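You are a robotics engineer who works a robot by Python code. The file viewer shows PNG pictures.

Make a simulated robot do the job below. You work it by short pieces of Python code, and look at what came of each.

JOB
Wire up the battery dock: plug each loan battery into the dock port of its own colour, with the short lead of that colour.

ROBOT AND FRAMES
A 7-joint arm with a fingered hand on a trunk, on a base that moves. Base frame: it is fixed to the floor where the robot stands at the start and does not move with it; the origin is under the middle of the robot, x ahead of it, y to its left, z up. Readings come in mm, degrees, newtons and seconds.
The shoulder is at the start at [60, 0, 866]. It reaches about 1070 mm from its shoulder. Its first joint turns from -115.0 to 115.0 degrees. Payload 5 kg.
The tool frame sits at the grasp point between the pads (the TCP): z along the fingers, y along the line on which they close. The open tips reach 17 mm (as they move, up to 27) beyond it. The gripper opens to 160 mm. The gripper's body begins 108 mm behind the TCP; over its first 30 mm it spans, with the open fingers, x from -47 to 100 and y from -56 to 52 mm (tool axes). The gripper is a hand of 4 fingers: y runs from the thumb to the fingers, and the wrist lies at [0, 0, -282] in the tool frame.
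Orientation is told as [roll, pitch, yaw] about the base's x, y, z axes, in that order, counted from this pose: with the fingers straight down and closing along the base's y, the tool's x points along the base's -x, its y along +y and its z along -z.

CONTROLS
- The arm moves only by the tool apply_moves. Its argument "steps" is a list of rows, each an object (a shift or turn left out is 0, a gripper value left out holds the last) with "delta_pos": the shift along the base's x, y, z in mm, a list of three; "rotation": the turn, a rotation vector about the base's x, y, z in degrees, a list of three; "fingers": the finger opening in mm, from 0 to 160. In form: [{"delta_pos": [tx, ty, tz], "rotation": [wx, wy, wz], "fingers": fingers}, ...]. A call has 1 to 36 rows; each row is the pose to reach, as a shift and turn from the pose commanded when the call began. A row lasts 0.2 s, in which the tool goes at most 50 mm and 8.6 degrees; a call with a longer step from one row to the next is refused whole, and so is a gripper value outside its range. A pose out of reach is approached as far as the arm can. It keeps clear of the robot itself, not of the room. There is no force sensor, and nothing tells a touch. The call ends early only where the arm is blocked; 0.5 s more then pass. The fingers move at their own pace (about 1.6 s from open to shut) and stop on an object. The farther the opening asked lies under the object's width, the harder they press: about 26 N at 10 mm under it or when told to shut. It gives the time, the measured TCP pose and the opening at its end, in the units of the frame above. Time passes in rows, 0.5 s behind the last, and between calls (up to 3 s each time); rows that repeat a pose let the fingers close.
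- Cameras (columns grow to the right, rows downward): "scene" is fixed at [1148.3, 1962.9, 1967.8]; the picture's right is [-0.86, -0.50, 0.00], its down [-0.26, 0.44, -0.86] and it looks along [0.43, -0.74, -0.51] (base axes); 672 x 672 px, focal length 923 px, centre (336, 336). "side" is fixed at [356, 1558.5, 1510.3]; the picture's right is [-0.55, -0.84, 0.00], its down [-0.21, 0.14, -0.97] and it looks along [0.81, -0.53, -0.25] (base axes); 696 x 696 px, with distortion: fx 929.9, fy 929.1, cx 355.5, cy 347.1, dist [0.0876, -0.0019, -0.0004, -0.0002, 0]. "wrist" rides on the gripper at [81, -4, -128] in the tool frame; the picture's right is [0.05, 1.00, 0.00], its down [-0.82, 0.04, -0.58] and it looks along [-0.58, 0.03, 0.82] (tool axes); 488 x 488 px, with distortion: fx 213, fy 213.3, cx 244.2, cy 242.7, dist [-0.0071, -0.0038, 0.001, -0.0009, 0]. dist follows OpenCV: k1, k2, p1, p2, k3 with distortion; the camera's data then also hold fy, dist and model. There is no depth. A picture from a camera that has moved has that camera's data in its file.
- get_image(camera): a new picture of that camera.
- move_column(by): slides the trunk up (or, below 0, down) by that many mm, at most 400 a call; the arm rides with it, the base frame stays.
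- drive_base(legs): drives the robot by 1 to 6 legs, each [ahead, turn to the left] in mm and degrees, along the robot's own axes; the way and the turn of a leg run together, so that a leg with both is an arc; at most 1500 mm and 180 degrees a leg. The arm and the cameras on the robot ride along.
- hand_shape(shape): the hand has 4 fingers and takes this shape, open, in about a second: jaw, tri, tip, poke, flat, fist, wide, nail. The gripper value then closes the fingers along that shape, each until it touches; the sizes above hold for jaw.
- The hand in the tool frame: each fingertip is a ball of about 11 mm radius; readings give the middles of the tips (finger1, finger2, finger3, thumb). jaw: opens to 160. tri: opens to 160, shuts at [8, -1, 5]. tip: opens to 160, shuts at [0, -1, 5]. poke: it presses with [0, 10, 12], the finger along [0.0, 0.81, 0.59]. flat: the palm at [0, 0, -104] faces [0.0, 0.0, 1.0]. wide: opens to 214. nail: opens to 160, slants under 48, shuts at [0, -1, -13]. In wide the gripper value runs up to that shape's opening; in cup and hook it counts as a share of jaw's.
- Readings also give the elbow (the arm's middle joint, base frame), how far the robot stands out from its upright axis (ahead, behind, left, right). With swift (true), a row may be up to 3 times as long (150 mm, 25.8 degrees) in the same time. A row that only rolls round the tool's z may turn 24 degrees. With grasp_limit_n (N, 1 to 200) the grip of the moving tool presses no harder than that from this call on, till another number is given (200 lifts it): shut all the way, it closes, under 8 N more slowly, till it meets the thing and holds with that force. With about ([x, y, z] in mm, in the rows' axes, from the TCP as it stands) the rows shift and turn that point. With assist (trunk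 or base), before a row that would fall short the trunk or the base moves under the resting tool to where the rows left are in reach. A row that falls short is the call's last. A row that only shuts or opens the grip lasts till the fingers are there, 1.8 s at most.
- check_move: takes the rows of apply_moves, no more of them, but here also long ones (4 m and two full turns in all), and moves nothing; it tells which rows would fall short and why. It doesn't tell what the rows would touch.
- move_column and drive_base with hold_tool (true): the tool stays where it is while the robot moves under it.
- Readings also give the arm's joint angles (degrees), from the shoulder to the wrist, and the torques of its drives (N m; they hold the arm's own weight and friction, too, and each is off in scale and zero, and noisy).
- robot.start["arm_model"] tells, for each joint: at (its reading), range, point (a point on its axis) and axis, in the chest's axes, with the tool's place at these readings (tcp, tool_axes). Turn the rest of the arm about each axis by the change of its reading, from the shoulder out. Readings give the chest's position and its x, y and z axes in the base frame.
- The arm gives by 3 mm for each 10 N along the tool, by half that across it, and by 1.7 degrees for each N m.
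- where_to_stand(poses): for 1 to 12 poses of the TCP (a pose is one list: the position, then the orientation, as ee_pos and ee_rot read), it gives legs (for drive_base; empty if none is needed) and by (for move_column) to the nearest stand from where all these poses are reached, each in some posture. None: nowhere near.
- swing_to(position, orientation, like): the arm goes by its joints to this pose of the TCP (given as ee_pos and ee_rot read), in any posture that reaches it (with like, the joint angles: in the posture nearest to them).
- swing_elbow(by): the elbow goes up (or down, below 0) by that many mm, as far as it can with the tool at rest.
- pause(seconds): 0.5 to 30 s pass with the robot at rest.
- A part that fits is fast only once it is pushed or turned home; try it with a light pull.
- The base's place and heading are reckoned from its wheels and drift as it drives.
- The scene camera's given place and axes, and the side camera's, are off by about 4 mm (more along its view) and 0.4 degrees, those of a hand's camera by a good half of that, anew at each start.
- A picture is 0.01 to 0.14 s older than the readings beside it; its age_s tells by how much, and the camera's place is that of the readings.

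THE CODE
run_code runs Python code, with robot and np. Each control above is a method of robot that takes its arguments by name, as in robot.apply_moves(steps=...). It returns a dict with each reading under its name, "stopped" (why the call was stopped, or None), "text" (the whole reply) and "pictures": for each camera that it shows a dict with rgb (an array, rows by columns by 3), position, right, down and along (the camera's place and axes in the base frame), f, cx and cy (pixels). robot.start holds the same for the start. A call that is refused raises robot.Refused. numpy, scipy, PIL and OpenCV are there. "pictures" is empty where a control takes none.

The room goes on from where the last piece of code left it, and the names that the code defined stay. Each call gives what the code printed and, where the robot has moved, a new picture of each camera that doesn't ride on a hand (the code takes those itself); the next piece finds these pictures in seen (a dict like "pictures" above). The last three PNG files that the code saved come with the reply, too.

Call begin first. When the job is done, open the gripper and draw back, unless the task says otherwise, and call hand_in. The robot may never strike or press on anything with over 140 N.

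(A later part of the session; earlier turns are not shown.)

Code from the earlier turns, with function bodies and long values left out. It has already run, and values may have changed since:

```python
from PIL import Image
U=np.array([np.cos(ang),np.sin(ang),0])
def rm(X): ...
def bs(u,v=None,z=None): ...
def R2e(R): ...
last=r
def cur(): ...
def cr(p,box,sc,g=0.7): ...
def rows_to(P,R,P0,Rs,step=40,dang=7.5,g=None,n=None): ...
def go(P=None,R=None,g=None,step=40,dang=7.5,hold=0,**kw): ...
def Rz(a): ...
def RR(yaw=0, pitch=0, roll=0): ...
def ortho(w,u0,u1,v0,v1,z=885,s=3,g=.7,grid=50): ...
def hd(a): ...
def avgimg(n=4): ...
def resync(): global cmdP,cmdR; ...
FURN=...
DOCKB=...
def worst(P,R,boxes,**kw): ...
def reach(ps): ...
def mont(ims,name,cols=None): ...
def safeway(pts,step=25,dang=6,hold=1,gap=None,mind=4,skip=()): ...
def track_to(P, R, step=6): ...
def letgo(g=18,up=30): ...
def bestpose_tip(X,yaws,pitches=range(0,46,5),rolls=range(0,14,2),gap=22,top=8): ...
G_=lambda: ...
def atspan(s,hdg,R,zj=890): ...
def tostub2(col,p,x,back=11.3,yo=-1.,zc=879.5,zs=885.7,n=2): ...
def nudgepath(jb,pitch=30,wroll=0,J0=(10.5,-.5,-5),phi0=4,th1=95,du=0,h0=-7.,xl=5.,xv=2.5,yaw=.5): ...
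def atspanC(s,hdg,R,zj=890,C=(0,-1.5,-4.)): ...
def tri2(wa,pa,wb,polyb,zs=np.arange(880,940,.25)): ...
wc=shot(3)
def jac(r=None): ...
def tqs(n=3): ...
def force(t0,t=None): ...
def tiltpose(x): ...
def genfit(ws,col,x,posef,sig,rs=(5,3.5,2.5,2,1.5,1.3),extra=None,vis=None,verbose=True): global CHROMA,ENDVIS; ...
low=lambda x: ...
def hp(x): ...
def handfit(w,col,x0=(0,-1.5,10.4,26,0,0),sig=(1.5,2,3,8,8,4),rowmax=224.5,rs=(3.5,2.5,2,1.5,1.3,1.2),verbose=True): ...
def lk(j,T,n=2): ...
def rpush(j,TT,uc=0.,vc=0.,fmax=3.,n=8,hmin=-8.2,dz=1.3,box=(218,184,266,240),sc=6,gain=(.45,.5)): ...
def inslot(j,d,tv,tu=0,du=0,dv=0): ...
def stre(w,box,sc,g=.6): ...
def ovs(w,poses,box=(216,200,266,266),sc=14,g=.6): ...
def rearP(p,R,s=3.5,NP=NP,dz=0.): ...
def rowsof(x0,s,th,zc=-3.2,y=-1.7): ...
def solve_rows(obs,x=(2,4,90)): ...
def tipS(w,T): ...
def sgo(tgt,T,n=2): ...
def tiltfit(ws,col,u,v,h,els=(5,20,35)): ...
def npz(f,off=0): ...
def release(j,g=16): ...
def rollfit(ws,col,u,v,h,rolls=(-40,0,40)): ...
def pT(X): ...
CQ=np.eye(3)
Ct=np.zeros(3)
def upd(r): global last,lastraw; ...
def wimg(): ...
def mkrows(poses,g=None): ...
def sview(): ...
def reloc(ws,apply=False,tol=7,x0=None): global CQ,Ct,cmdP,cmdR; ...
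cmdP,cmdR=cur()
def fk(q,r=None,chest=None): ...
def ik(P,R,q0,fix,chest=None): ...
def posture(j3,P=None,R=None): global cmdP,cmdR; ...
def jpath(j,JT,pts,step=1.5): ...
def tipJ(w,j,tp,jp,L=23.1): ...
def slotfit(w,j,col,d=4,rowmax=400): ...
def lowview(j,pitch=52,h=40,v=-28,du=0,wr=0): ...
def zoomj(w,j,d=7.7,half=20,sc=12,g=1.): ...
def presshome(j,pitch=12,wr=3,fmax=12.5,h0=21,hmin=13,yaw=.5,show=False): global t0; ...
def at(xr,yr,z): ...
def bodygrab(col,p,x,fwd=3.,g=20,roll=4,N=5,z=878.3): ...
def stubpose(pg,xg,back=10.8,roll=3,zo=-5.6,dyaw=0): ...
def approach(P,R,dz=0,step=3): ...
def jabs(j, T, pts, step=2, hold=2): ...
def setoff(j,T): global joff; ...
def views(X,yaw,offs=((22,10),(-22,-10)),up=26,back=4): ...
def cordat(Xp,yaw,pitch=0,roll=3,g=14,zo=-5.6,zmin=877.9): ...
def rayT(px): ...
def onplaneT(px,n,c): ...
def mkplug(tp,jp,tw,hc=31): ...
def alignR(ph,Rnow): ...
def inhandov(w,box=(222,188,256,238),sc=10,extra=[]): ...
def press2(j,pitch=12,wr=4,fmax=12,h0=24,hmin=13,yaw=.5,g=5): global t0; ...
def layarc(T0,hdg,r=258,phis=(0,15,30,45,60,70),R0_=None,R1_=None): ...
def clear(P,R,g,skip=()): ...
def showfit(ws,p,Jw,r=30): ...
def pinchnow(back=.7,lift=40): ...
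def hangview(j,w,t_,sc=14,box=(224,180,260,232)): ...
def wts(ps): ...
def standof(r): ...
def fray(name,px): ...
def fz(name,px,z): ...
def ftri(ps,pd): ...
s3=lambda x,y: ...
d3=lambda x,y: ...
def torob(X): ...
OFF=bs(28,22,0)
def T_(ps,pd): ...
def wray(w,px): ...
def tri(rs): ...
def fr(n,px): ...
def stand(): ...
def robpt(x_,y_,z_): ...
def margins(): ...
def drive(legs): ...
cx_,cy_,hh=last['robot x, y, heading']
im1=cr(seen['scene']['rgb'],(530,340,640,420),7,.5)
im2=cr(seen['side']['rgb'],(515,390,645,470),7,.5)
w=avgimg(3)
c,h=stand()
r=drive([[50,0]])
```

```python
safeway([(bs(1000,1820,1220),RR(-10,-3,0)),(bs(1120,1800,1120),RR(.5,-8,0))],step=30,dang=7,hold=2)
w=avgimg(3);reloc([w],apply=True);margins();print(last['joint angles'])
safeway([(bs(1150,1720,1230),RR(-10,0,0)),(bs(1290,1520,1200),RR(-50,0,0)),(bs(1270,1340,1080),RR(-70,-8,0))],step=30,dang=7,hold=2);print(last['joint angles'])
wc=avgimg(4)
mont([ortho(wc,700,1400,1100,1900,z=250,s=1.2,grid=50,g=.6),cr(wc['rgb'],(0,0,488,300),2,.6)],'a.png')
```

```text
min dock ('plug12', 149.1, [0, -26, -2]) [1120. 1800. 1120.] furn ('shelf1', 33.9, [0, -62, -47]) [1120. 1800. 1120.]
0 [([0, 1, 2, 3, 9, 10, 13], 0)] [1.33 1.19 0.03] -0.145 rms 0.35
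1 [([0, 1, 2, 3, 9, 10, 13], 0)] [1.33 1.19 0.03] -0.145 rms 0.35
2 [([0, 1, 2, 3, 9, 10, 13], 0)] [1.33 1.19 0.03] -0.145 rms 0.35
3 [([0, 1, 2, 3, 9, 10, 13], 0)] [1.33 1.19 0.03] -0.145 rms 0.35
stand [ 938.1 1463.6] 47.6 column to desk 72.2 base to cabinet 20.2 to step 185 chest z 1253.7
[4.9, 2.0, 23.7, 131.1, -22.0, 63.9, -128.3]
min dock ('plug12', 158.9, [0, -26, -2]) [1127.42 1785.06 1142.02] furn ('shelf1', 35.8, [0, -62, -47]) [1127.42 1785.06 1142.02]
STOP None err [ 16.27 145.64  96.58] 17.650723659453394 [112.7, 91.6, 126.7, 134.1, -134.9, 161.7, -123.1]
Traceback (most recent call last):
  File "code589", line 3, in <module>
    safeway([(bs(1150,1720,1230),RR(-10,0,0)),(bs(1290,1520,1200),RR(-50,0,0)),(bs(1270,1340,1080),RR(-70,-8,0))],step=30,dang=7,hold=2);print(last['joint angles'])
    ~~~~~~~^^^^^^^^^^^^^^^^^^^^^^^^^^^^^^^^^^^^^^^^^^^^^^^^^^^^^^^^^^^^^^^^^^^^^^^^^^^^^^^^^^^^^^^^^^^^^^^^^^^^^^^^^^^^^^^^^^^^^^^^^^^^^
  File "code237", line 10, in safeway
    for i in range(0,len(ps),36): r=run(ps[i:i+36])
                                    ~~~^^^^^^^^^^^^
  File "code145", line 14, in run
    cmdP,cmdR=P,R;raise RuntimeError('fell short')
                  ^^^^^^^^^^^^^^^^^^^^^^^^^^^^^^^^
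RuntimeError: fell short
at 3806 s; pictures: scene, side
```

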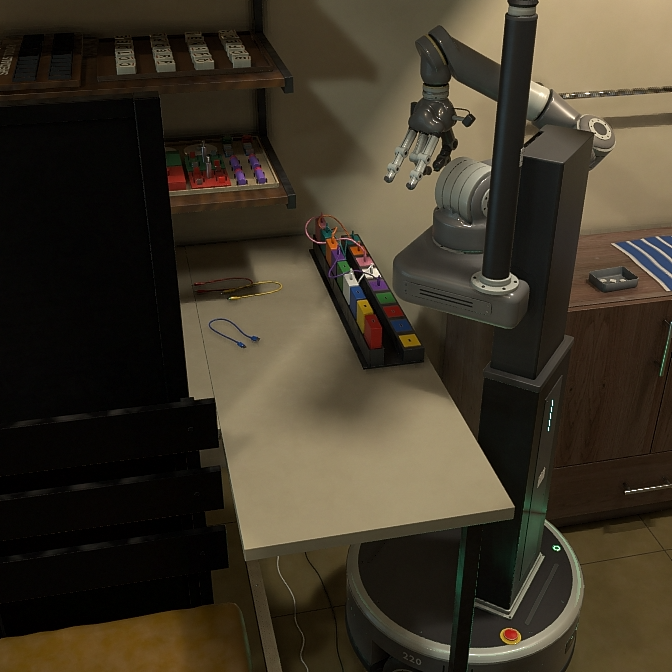

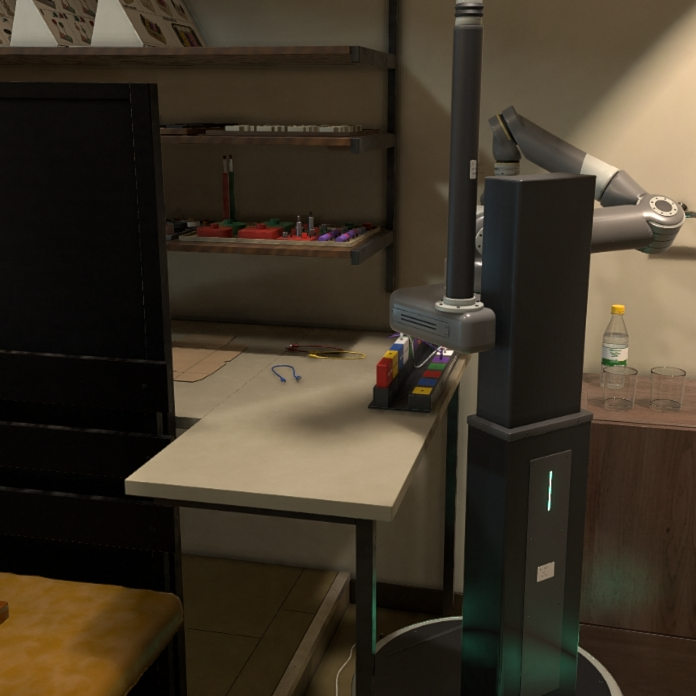

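```python
resync();wc=avgimg(4);print(rm(cmdP),rm(np.array(last['elbow'])))
mont([ortho(wc,700,1400,1100,1900,z=250,s=1.2,grid=50,g=.6),cr(wc['rgb'],(0,0,488,300),2,.6)],'a.png')
r=upd(robot.swing_elbow(by=330));resync();print(r['stopped'],r['joint angles'],rm(np.array(last['elbow'])),rm(cmdP),last['chest position'][2])
```

```text
[1286.71 1485.69 1176.96] [1168.91 1168.46 1267.28]
None [112.7, 91.4, 126.5, 134.0, -134.8, 161.6, -123.2] [1168.88 1167.4  1268.78] [1286.56 1485.01 1176.91] 1254.9788077891276
at 3806 s; pictures: scene, side, a.png
```

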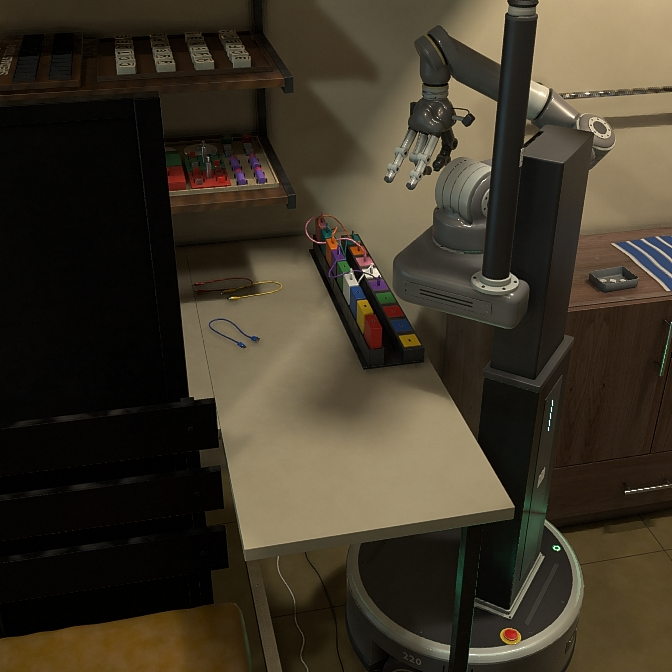

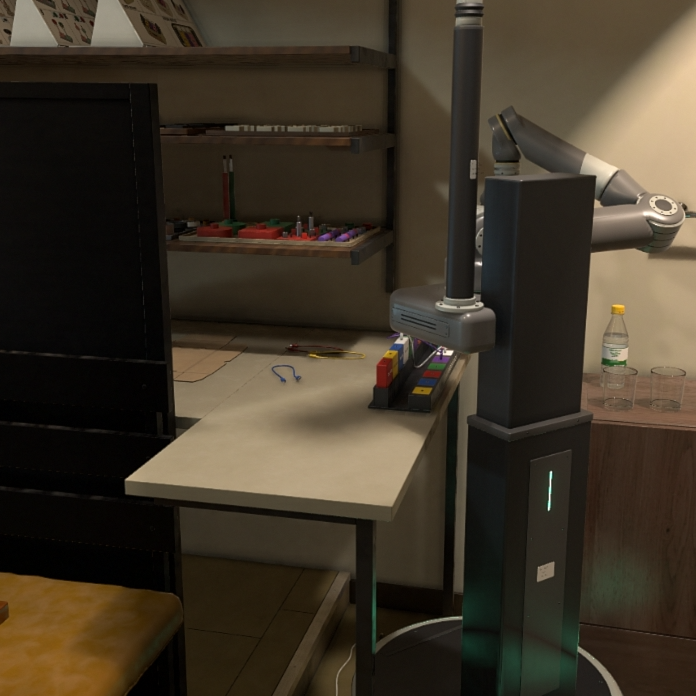

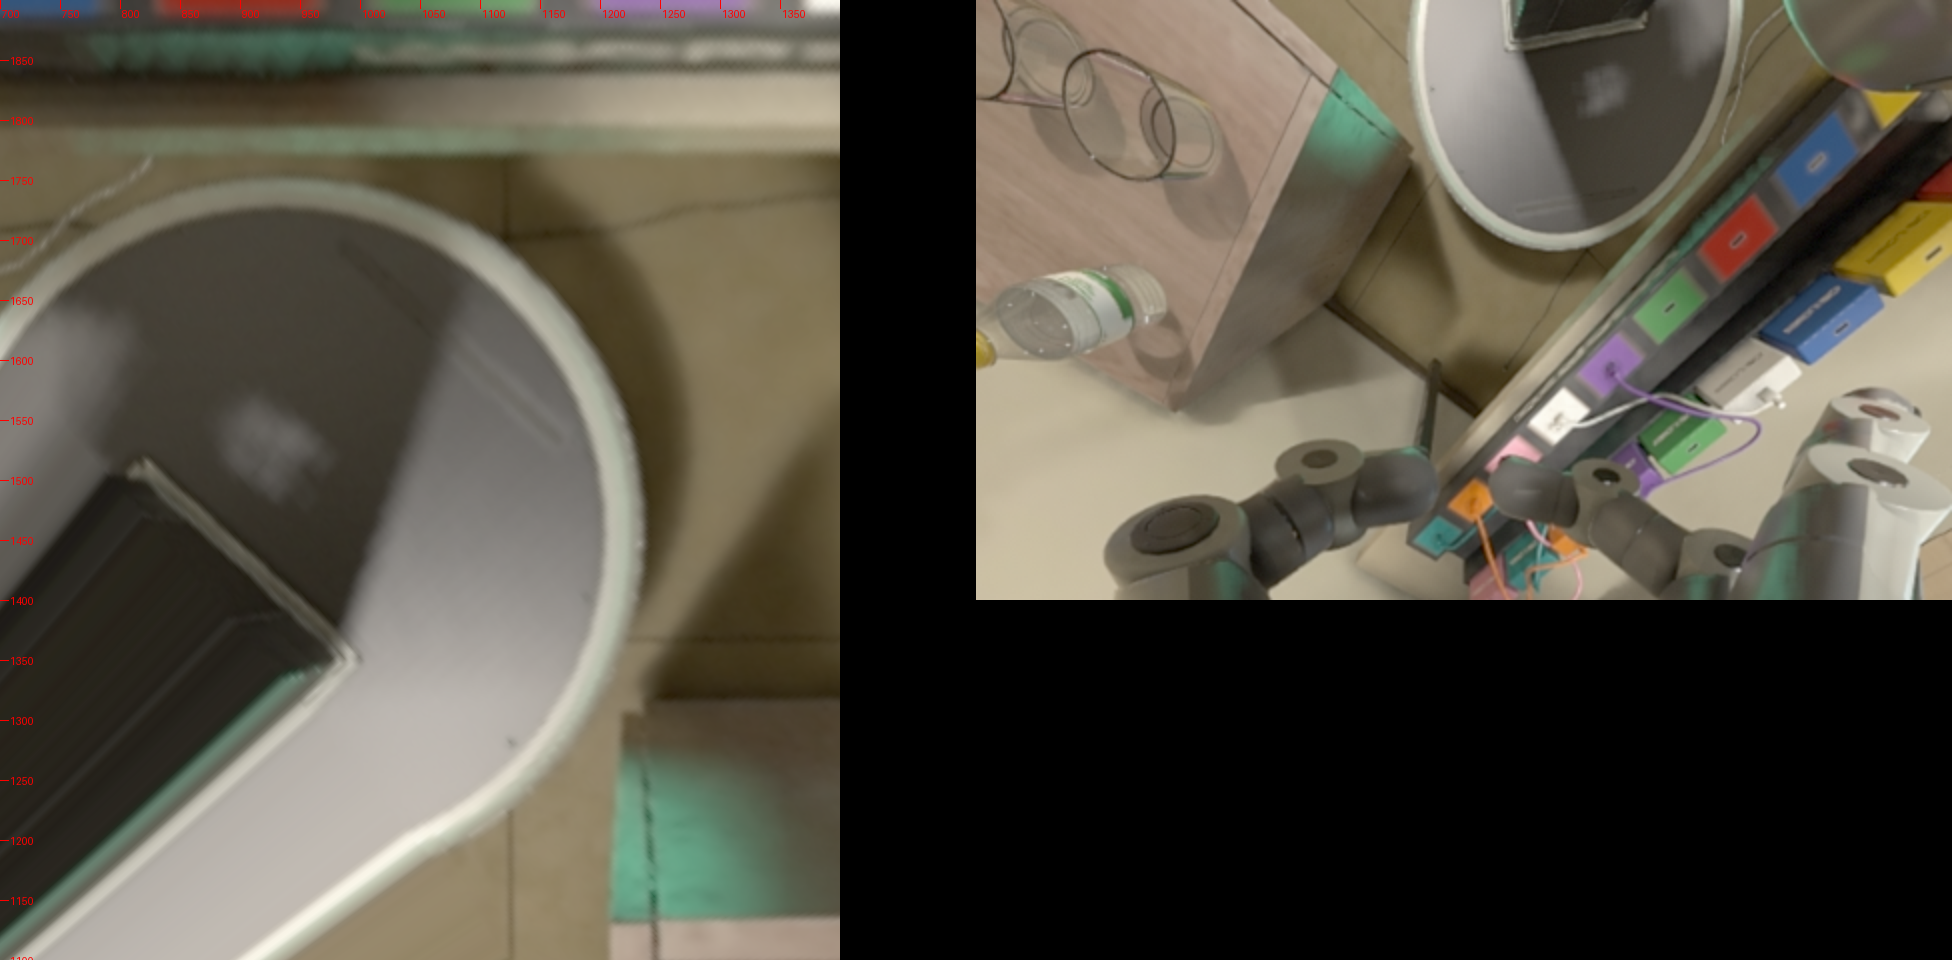

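```python
go(cmdP+U*50,step=20,hold=1)
q=np.array(last['joint angles'])
for a in np.linspace(q[2],10,9):
    q,c=ik(cmdP,cmdR,q,a);print(q.round(0),round(c,2),rm(fk(q)[2][3]).round(0))
```

```text
[ 112.   86.  121.  127. -127.  149. -119.] 0.0 [1171. 1171. 1298.]
[ 131.   47.  107.  127.  -74.   93. -109.] 0.0 [1047. 1234. 1523.]
[ 140.    7.   94.  124.  -28.   70. -140.] 4.55 [1013. 1459. 1637.]
[ 140.  -21.   79.  126.    2.   73. -172.] 0.87 [1019. 1635. 1616.]
[ 120.   -9.   65.  127.  -10.   69. -157.] 0.0 [ 996. 1557. 1637.]
[ 104.   -6.   52.  127.  -15.   68. -152.] 0.0 [ 994. 1532. 1640.]
[  89.   -4.   38.  127.  -17.   68. -150.] 0.0 [ 993. 1521. 1640.]
[  75.   -4.   24.  127.  -18.   68. -148.] 0.0 [ 992. 1513. 1641.]
[  60.   -3.   10.  127.  -19.   68. -147.] 0.0 [ 992. 1507. 1641.]
at 3807 s; pictures: scene, side
```

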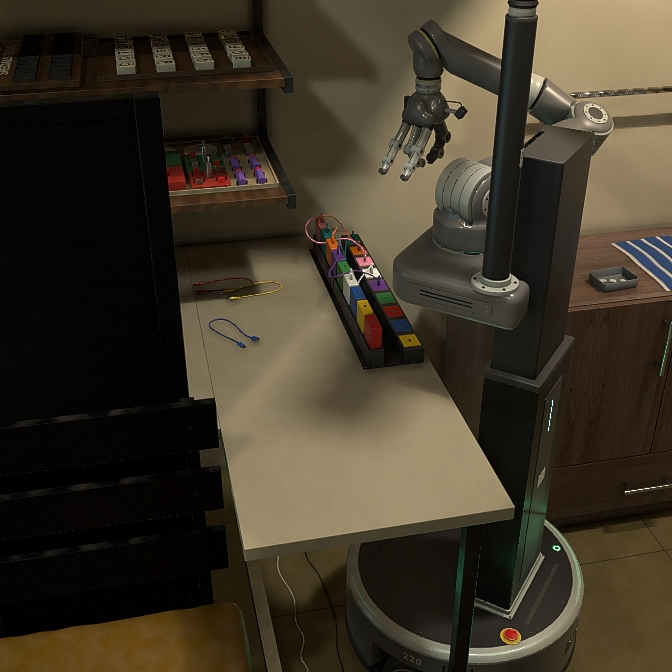

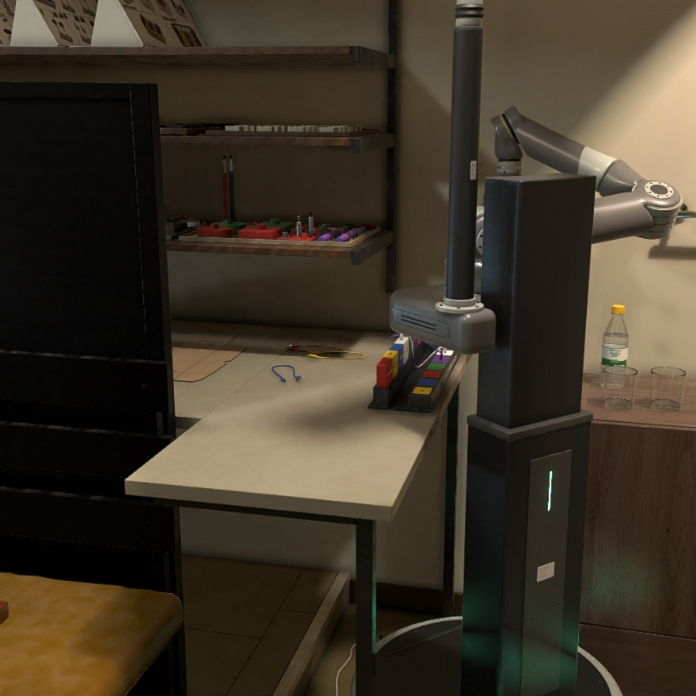

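```python
def jclear(qa,qb,n=15,verbose=True):
    out=[]
    for f in np.linspace(0,1,n):
        P,R,pt=fk(qa+(qb-qa)*f);out.append((worst(P,R,FURN,gap=20)[:2],worst(P,R,DOCKB,gap=20)[1],rm(P).round(0),rm(pt[3]).round(0)))
    if verbose:
        for o in out[::2]:print(o)
    return min(o[0][1] for o in out),min(o[1] for o in out),max(np.linalg.norm(o[2]-out[0][2]) for o in out)
q0=np.array(last['joint angles']);print(jclear(q0,q))
```

```text
(('shelf1', 206.3), 218.2, array([1338., 1485., 1177.]), array([1174., 1172., 1296.]))
(('shelf2', 181.9), 168.4, array([1306., 1516., 1131.]), array([1210., 1216., 1371.]))
(('shelf1', 138.6), 153.3, array([1269., 1518., 1099.]), array([1226., 1273., 1440.]))
(('shelf1', 125.4), 155.3, array([1240., 1506., 1085.]), array([1220., 1334., 1503.]))
(('shelf1', 146.9), 157.8, array([1226., 1494., 1084.]), array([1192., 1395., 1557.]))
(('shelf1', 185.0), 158.7, array([1237., 1489., 1093.]), array([1142., 1447., 1599.]))
(('shelf1', 208.2), 171.1, array([1277., 1488., 1119.]), array([1074., 1486., 1628.]))
(('shelf1', 206.1), 217.4, array([1337., 1485., 1177.]), array([ 992., 1507., 1641.]))
(125.4, 153.3, np.float64(145.85609346201483))
at 3807 s; pictures: none, as the robot has not moved
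```

```python
def swing(P,R,q):
    global cmdP,cmdR
    r=upd(robot.swing_to(position=[float(v) for v in CQ.T@(P-Ct)],orientation=[float(v) for v in R2e(CQ.T@R)],like=[float(v) for v in q]))
    cmdP,cmdR=P.copy(),R.copy();print(r['stopped'],r['joint angles'],rm(cur()[0]-cmdP),'chest',last['chest position'][2])
Pt=bs(1345,1485,1125);Rt=RR(-60,0,0);q,c=ik(Pt,Rt,q,10);print(q.round(0),c,jclear(q0,q,verbose=False))
swing(Pt,Rt,q)
```

```text
[  60.    2.   10.  130.  -15.   57. -138.] 9.389996744630474e-27 (125.7, 122.5, np.float64(172.52825855493933))
None [65.9, 1.7, 15.5, 130.2, -15.8, 56.3, -136.9] [ 1.01 -0.25 -0.22] chest 1254.4788077891276
at 3813 s; pictures: scene, side
```

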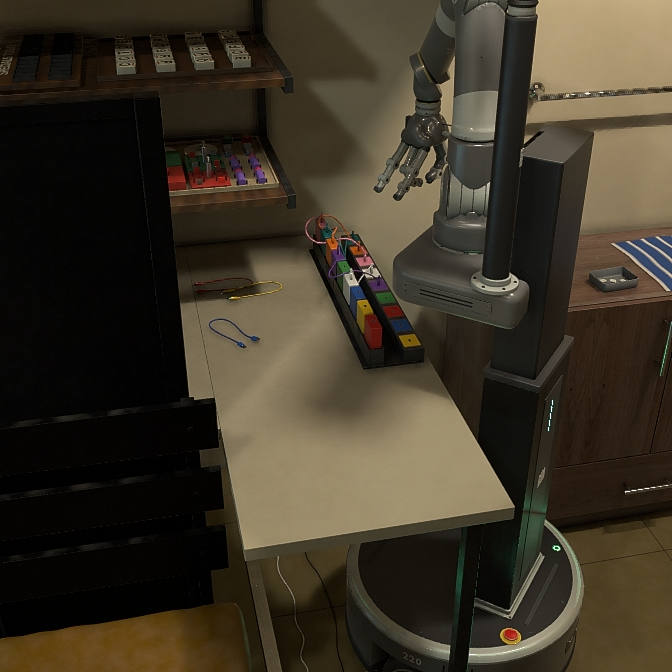

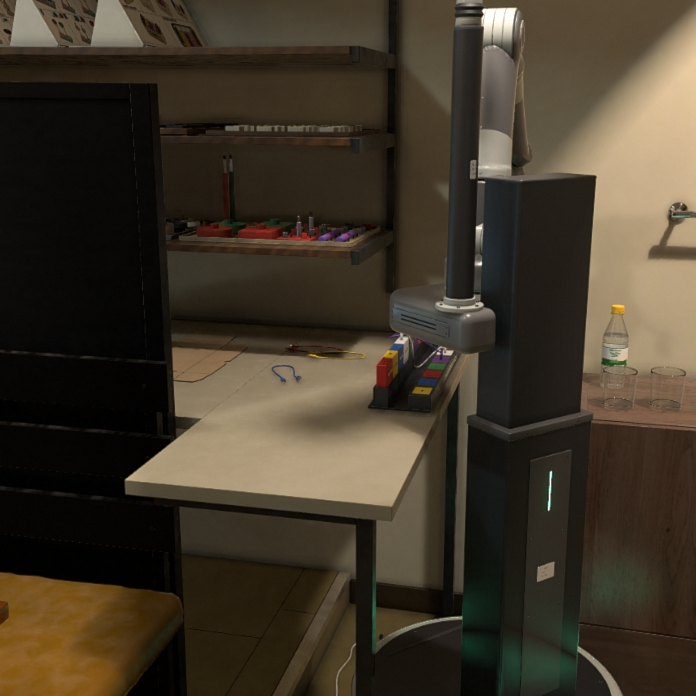

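```python
def jswing(qb):
    qa=np.array(last['joint angles']);m=jclear(qa,qb,verbose=False);print(m)
    if m[0]<15 or m[1]<15: raise RuntimeError('not clear')
    P,R,_=fk(qb);swing(P,R,qb)
Sh=fk(np.array(last['joint angles']))[2][1];print(rm(Sh))
Pt=Sh+hd(0)*300;Pt[2]=1190;Rt=RR(-90,0,0);q,c=ik(Pt,Rt,np.array(last['joint angles']),0);print(q.round(0),c)
qs=[q.copy()]
for d in (35,70,100): q_=q.copy();q_[0]-=d;qs.append(q_)
qa=np.array(last['joint angles'])
for q_ in qs: print(rm(fk(q_)[0]).round(0),jclear(qa,q_,verbose=False));qa=q_
```

```text
[ 975.34 1504.33 1254.58]
[  48.  -14.    0.  135.  -19.   70. -109.] 1.8816068281733788e-27
[1275. 1504. 1190.] (180.7, 169.9, np.float64(96.01041610158765))
[1221. 1676. 1190.] (41.0, 193.0, np.float64(180.27756377319946))
[1078. 1786. 1190.] (43.4, 190.5, np.float64(180.41341413542398))
[ 923. 1800. 1190.] (90.1, 197.8, np.float64(155.63097378092831))
at 3813 s; pictures: none, as the robot has not moved
```

```python
for q_ in qs: jswing(q_)
safeway([(bs(860,1900,1230),cmdR)],step=25,hold=1);print(last['joint angles']);margins()
```

```text
(180.7, 169.9, np.float64(96.01041610158765))
None [47.1, -14.7, -0.7, 135.4, -19.2, 69.5, -109.2] [-0.53 -0.48  0.68] chest 1254.4788077891276
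(41.0, 193.0, np.float64(180.27756377319946))
None [14.5, -14.6, 1.5, 135.4, -18.6, 69.4, -109.4] [ 1.09  0.01 -0.89] chest 1254.7788077891275
(43.6, 190.6, np.float64(180.41341413542398))
None [-21.1, -14.7, 1.1, 135.2, -19.0, 69.6, -109.3] [ 0.65  0.57 -1.11] chest 1254.0788077891275
(90.3, 199.0, np.float64(155.63418647585112))
None [-50.1, -14.2, 1.9, 135.1, -18.6, 69.7, -110.0] [ 0.    0.64 -0.99] chest 1254.9788077891276
min dock ('bats', 234.1, [0, -26, -2]) [ 912.86 1816.43 1196.39] furn ('panel', 138.4, [-52, 0, -137]) [ 860. 1900. 1230.]
[-52.1, 0.0, 6.6, 114.8, -21.6, 77.1, -105.5]
stand [ 938.1 1463.6] 47.6 column to desk 72.2 base to cabinet 20.2 to step 185 chest z 1255.0
at 3824 s; pictures: scene, side
```

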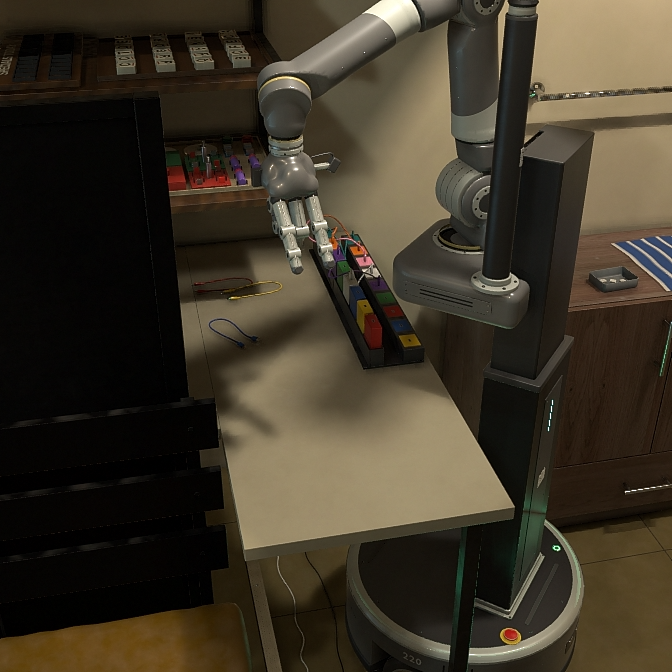

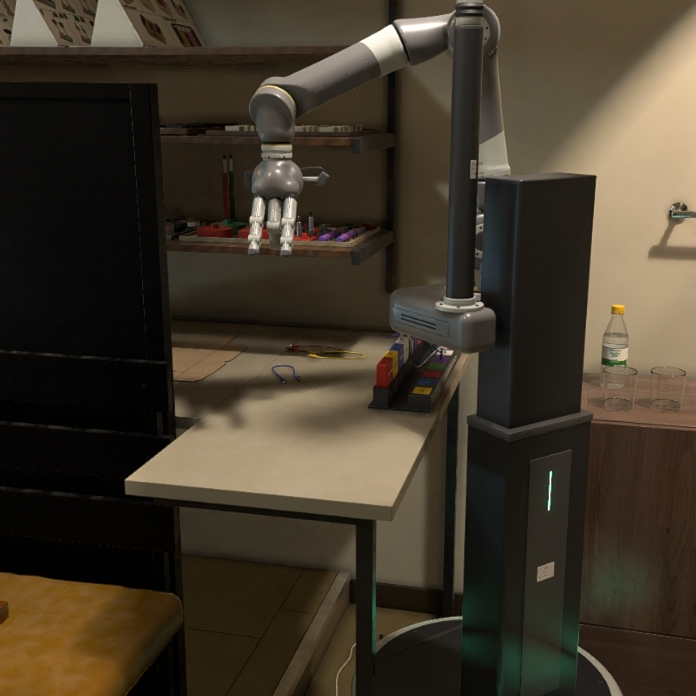

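```python
im0=cr(seen['scene']['rgb'],(250,530,400,672),5,.55)
r=drive([[65,0]])
s_=robot.get_image(camera='scene');k_=list(s_['pictures'].values())[0]
mont([im0,cr(k_['rgb'],(250,530,400,672),5,.55)],'a.png')
```

```text
stopped in leg 1: the robot was blocked (the scanner: something stands in the base's way); the commanded pose is now the measured one took 1.7
stand [ 938.1 1463.6] 47.6 column to desk 72.2 base to cabinet 20.2 to step 185 chest z 1255.0
at 3826 s; pictures: scene, side, a.png
```

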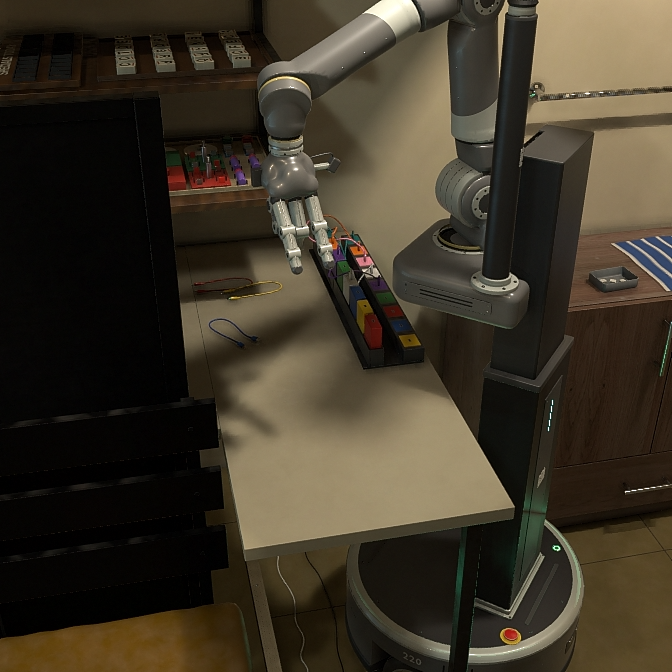

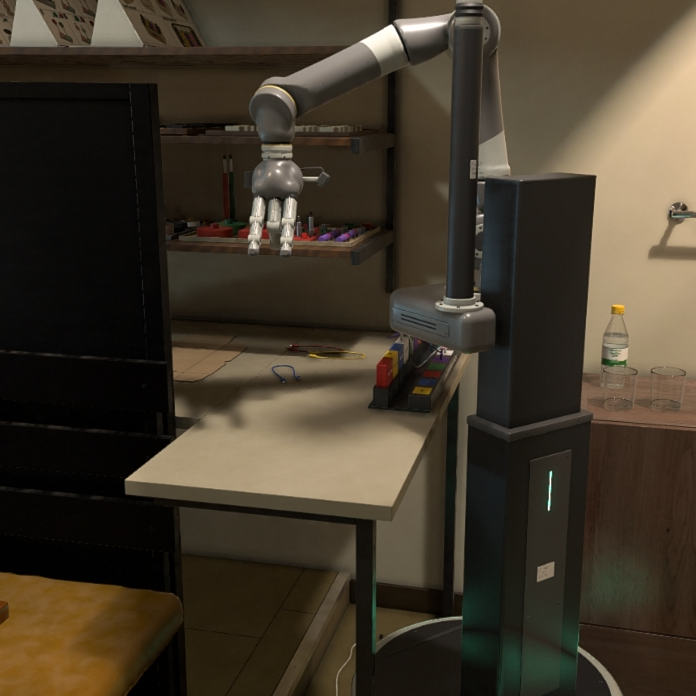

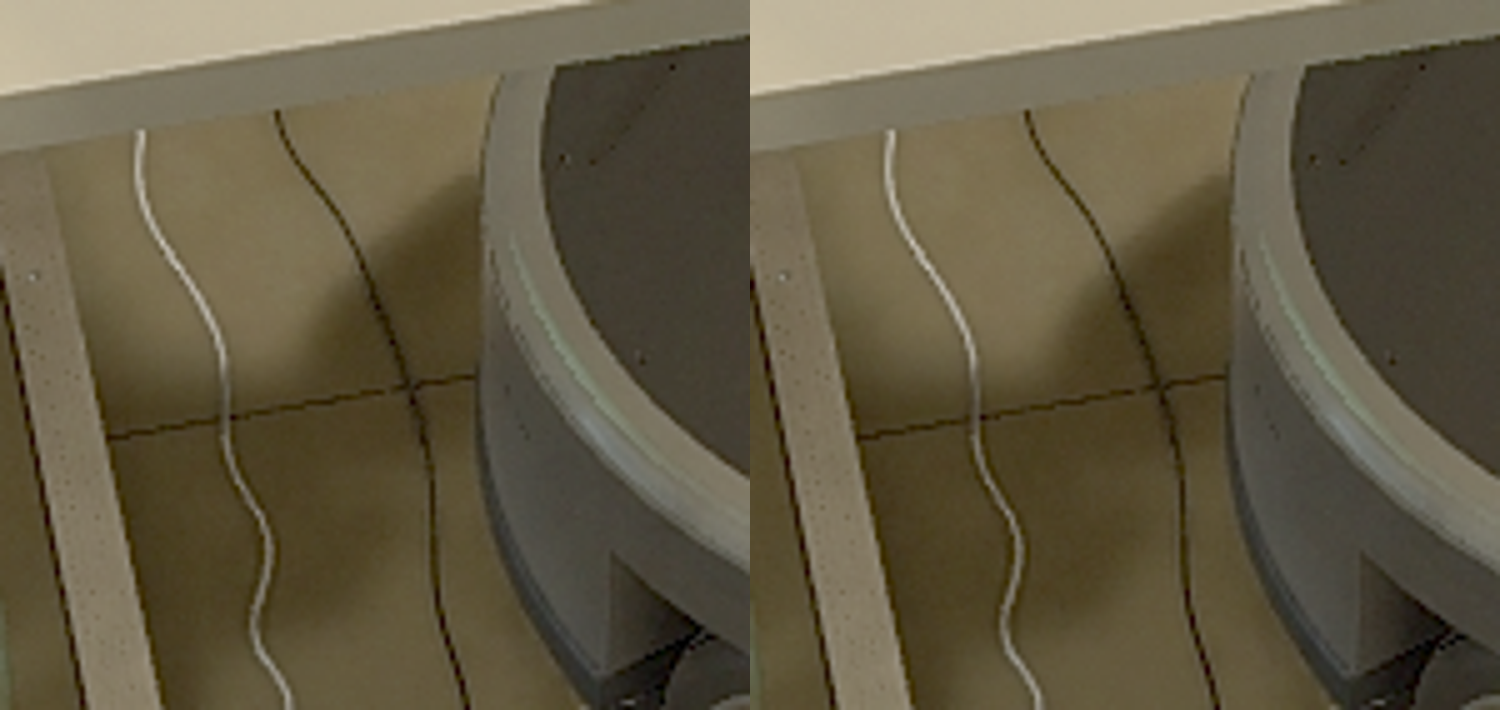

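```python
r=drive([[0,90-stand()[1]]])
r=drive([[25,0]])
```

```text
stopped in leg 1: the robot was blocked (the scanner: something stands in the base's way); the commanded pose is now the measured one took 1.6
stand [ 938.1 1463.6] 47.6 column to desk 72.2 base to cabinet 20.2 to step 185 chest z 1255.0
stopped in leg 1: the robot was blocked (the scanner: something stands in the base's way); the commanded pose is now the measured one took 1.7
stand [ 938.1 1463.6] 47.6 column to desk 72.2 base to cabinet 20.2 to step 185 chest z 1255.0
at 3829 s; pictures: scene, side
```

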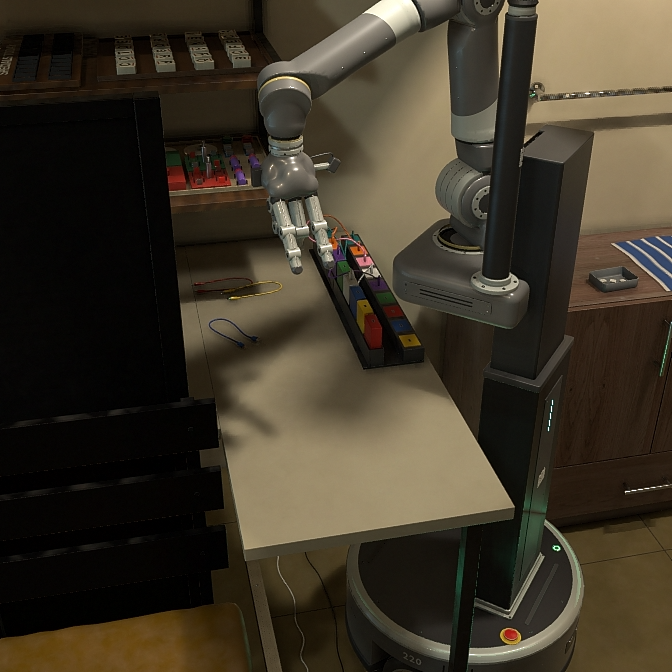

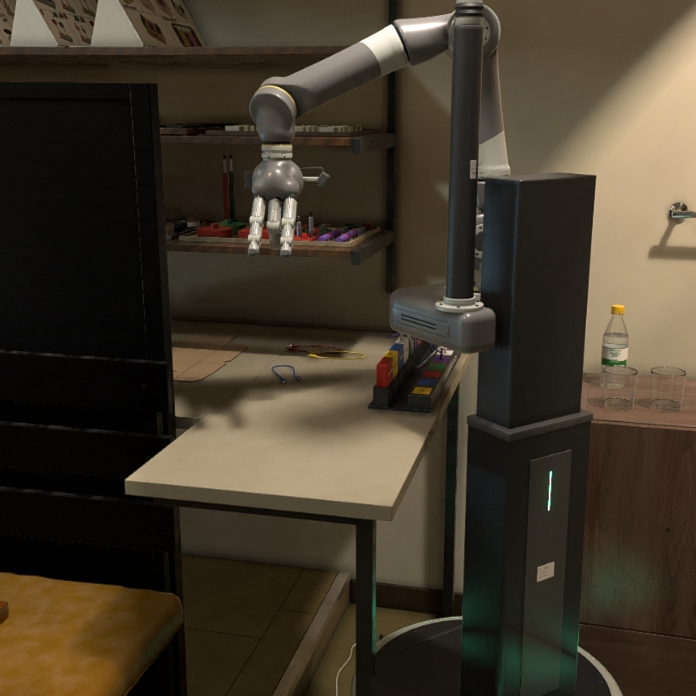

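```python
r=drive([[-70,0]])
```

```text
None took 1.5
stand [ 889.3 1410.9] 47.4 column to desk 124.6 base to cabinet 41.2 to step 238 chest z 1255.5
at 3830 s; pictures: scene, side
```

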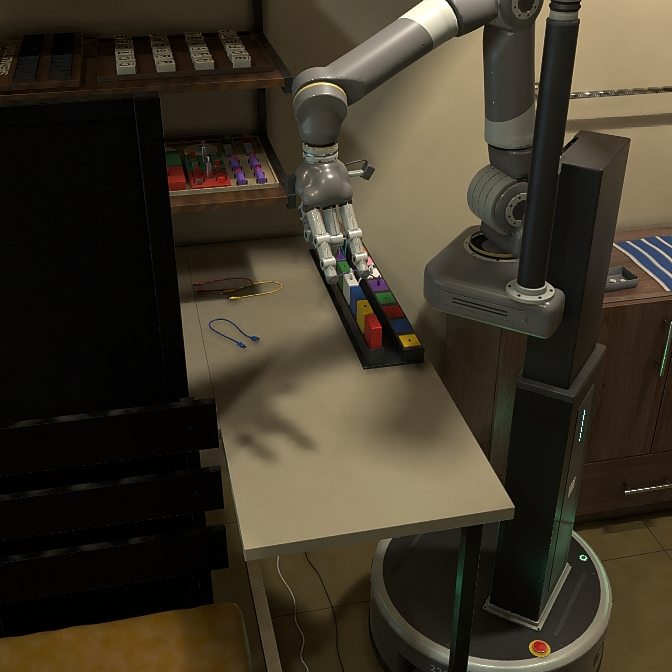

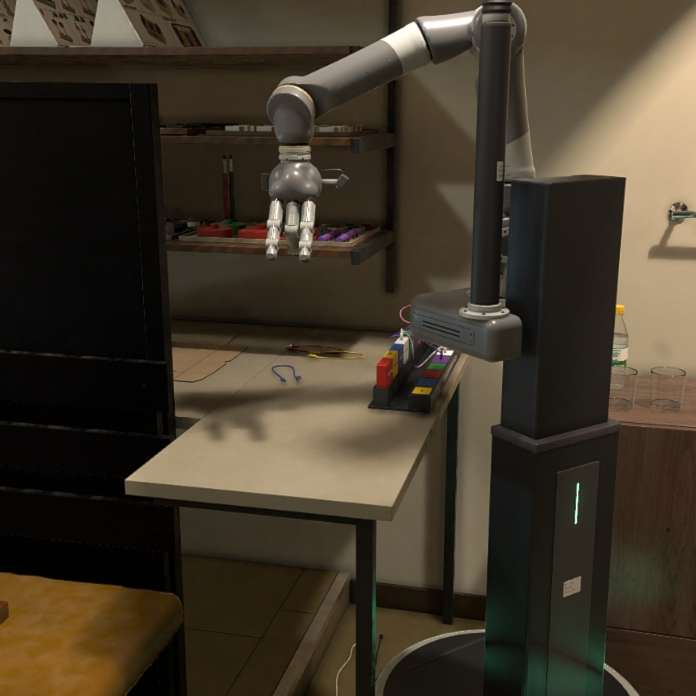

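```python
r=drive([[-40,0]]);c,h=stand()
d_=np.array([1212,1294])-c;hw=np.degrees(np.arctan2(d_[1],d_[0])+np.arcsin(min(1,353/np.linalg.norm(d_))));print('heading',hw)
r=drive([[0,hw-h]])
if r['stopped'] is None: r=drive([[80,0]])
if r['stopped'] is None: r=drive([[60,0]])
k_=list(robot.get_image(camera='scene')['pictures'].values())[0]
mont([im0,cr(k_['rgb'],(250,530,400,672),5,.55)],'a.png')
```

```text
None took 1.5
stand [ 862.  1382.2] 47.7 column to desk 153.8 base to cabinet 58.9 to step 267 chest z 1254.9
heading 63.837140764590934
None took 1.4
stand [ 862.4 1377.7] 64.1 column to desk 191.0 base to cabinet 57.5 to step 271 chest z 1255.2
None took 1.5
stand [ 894.7 1451.5] 63.8 column to desk 116.6 base to cabinet 52.3 to step 197 chest z 1253.8
None took 1.1
stand [ 919.  1503.4] 63.9 column to desk 64.9 base to cabinet 58.1 to step 146 chest z 1254.2
at 3836 s; pictures: scene, side, a.png
```

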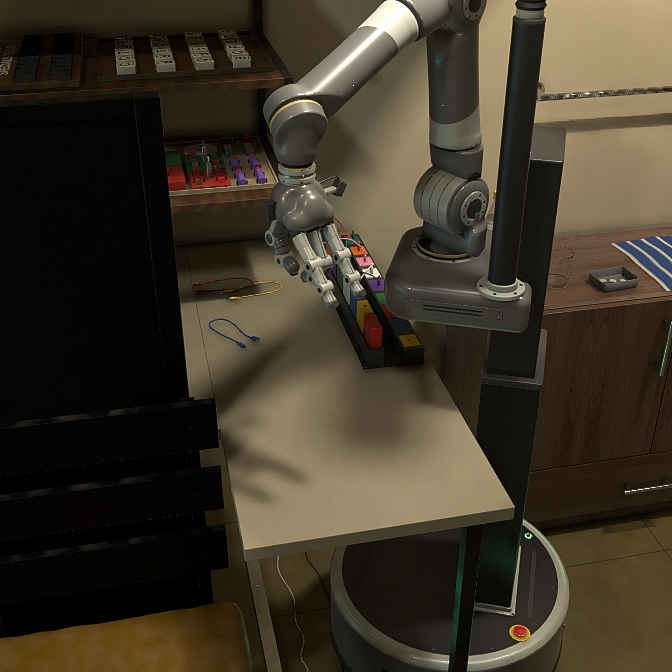

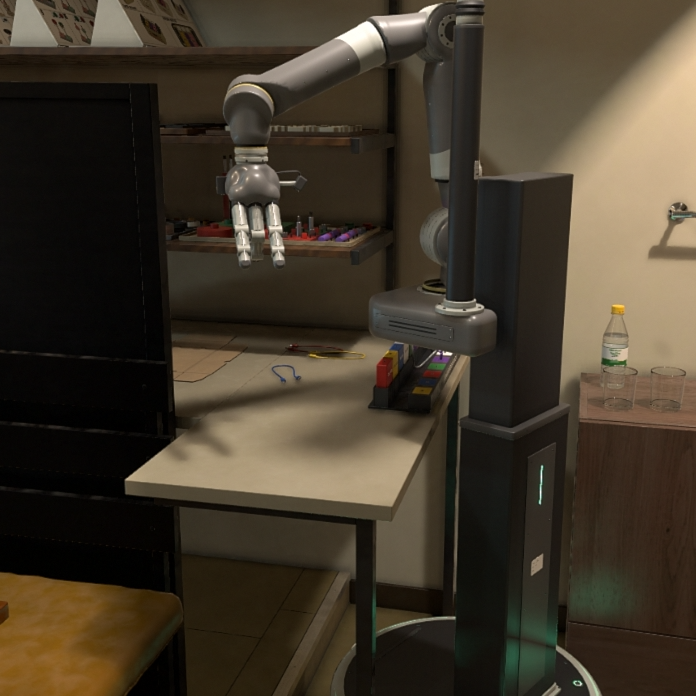

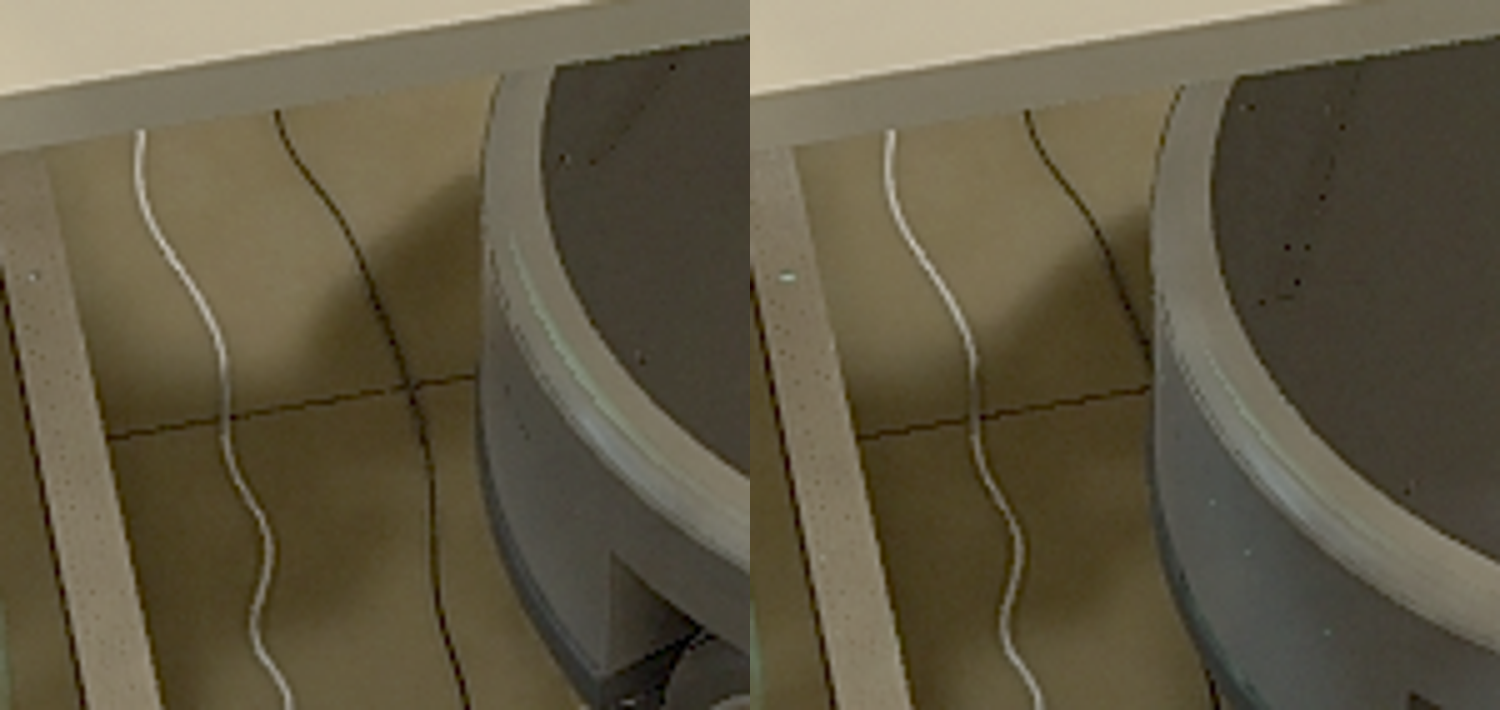

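```python
CAB=np.array([1212,1294.])
def Lv(th,m=12): a=np.radians(th);return 1579-m+42*np.sin(a)-110*abs(np.cos(a))
def qdrive(a,t_):
    r=upd(robot.drive_base(legs=[[float(a),float(t_)]]))
    if r['stopped']: resync();margins();raise RuntimeError(r['stopped'])
def turnto(th):
    c,h=stand()
    if c[1]>Lv(th,6): raise RuntimeError('no room to turn')
    if abs(th-h)>.8: qdrive(0,th-h)
def fwdto(th,m=12):
    turnto(th);c,h=stand();t_=(Lv(h,m)-c[1])/np.sin(np.radians(h))
    if t_>6: qdrive(t_,0)
    print('fwd',stand()[0].round(1),round(stand()[1],1),round(np.linalg.norm(stand()[0]-CAB)))
def revto(th,vmin,dmin=332):
    turnto(th);c,h=stand();d=np.array([np.cos(np.radians(h)),np.sin(np.radians(h))]);t_=0
    while (c-d*(t_+1))[1]>vmin and np.linalg.norm(c-d*(t_+1)-CAB)>dmin:t_+=1
    if t_>6: qdrive(-t_,0)
    print('rev',stand()[0].round(1),round(stand()[1],1),round(np.linalg.norm(stand()[0]-CAB)))
for th in (48,57,66,75): fwdto(th)
resync();margins()
```

```text
fwd [ 944.4 1523.9] 48.2 353
fwd [ 952.8 1540.1] 57.1 357
fwd [ 961.2 1555.9] 66.1 363
fwd [ 967.4 1579.4] 74.8 376
stand [ 967.4 1579.4] 74.8 column to desk 11.2 base to cabinet 73.9 to step 70 chest z 1253.8
at 3845 s; pictures: scene, side
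```

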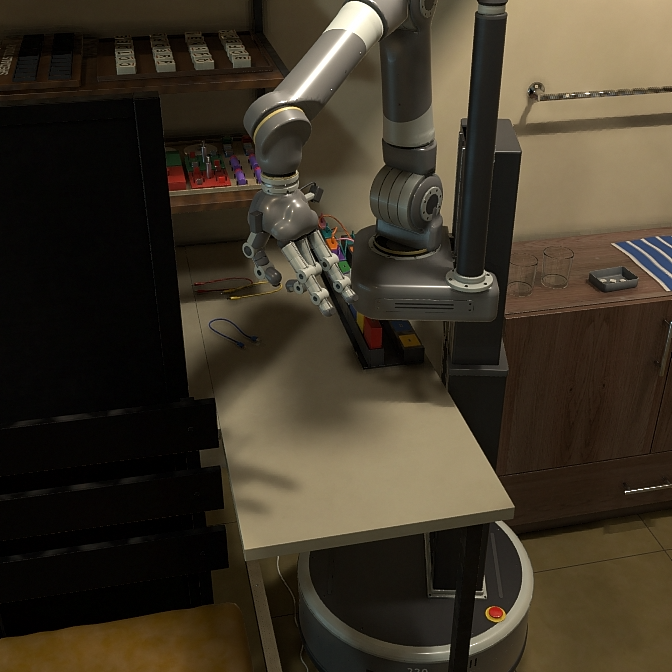

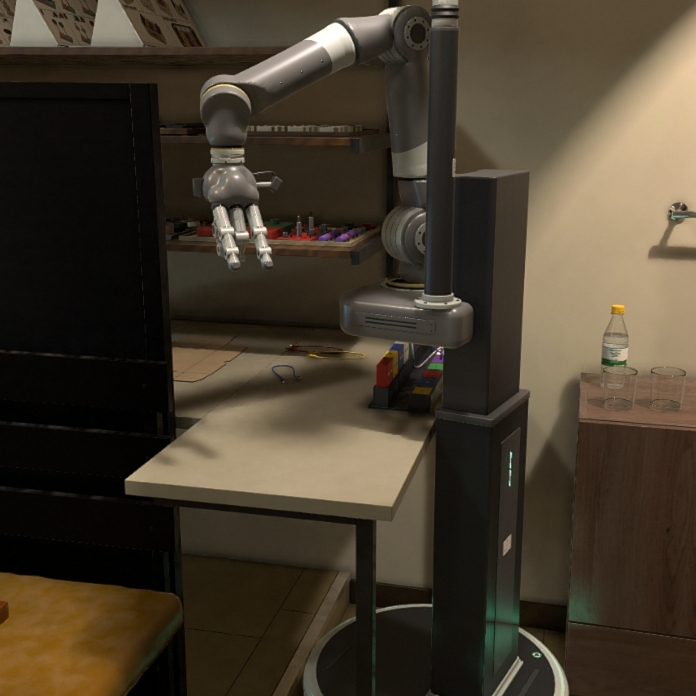

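```python
Xo=ftri((555.6,382.9),(531.4,434.6))-OFF;print('old collar',rm(Xo),Rz(-(74.6-47.1))@(Xo-bs(868.3,1388.9,0)))
mont([cr(seen['scene']['rgb'],(420,330,530,410),7,.5),cr(seen['side']['rgb'],(420,370,550,450),7,.5)],'a.png')
R1=RR(-12,50,0)
pts=[(bs(900,1990,1200),RR(10,10,0)),(bs(1020,2150,1150),RR(0,30,0)),(bs(1060,2420,1060),R1)]
ps=[];p0=(cmdP,cmdR)
for p_ in pts: ps+=rows_to(p_[0],p_[1],*p0,35,7);p0=p_
print(len(ps),reach(ps[:36])[1][:100])
safeway(pts,step=35,dang=7,hold=2);print(last['joint angles'],rm(np.array(last['elbow'])),last['chest position'][2])
w3=avgimg(6)
Image.fromarray(ortho(w3,950,1550,2450,2900,z=884,s=2.5,grid=50,g=.55)).save('b.png')
```

```text
old collar [ 748.69 1375.45  919.79] [-44.73 111.74 919.79]
22 every row is in reach
fingertips at the last pose, as now bent (base frame): [[2403.0, 959.0, 1044.0
min dock ('bats', 338.4, [30, 124, -14]) [ 900. 1990. 1200.] furn ('panel', 18.9, [-30, 124, -14]) [ 960. 2070. 1175.]
[-11.9, 42.0, -0.1, 98.1, 37.9, -13.8, -114.9] [ 998.87 1925.68 1514.98] 1253.6788077891276
at 3850 s; pictures: scene, side, a.png, b.png
```

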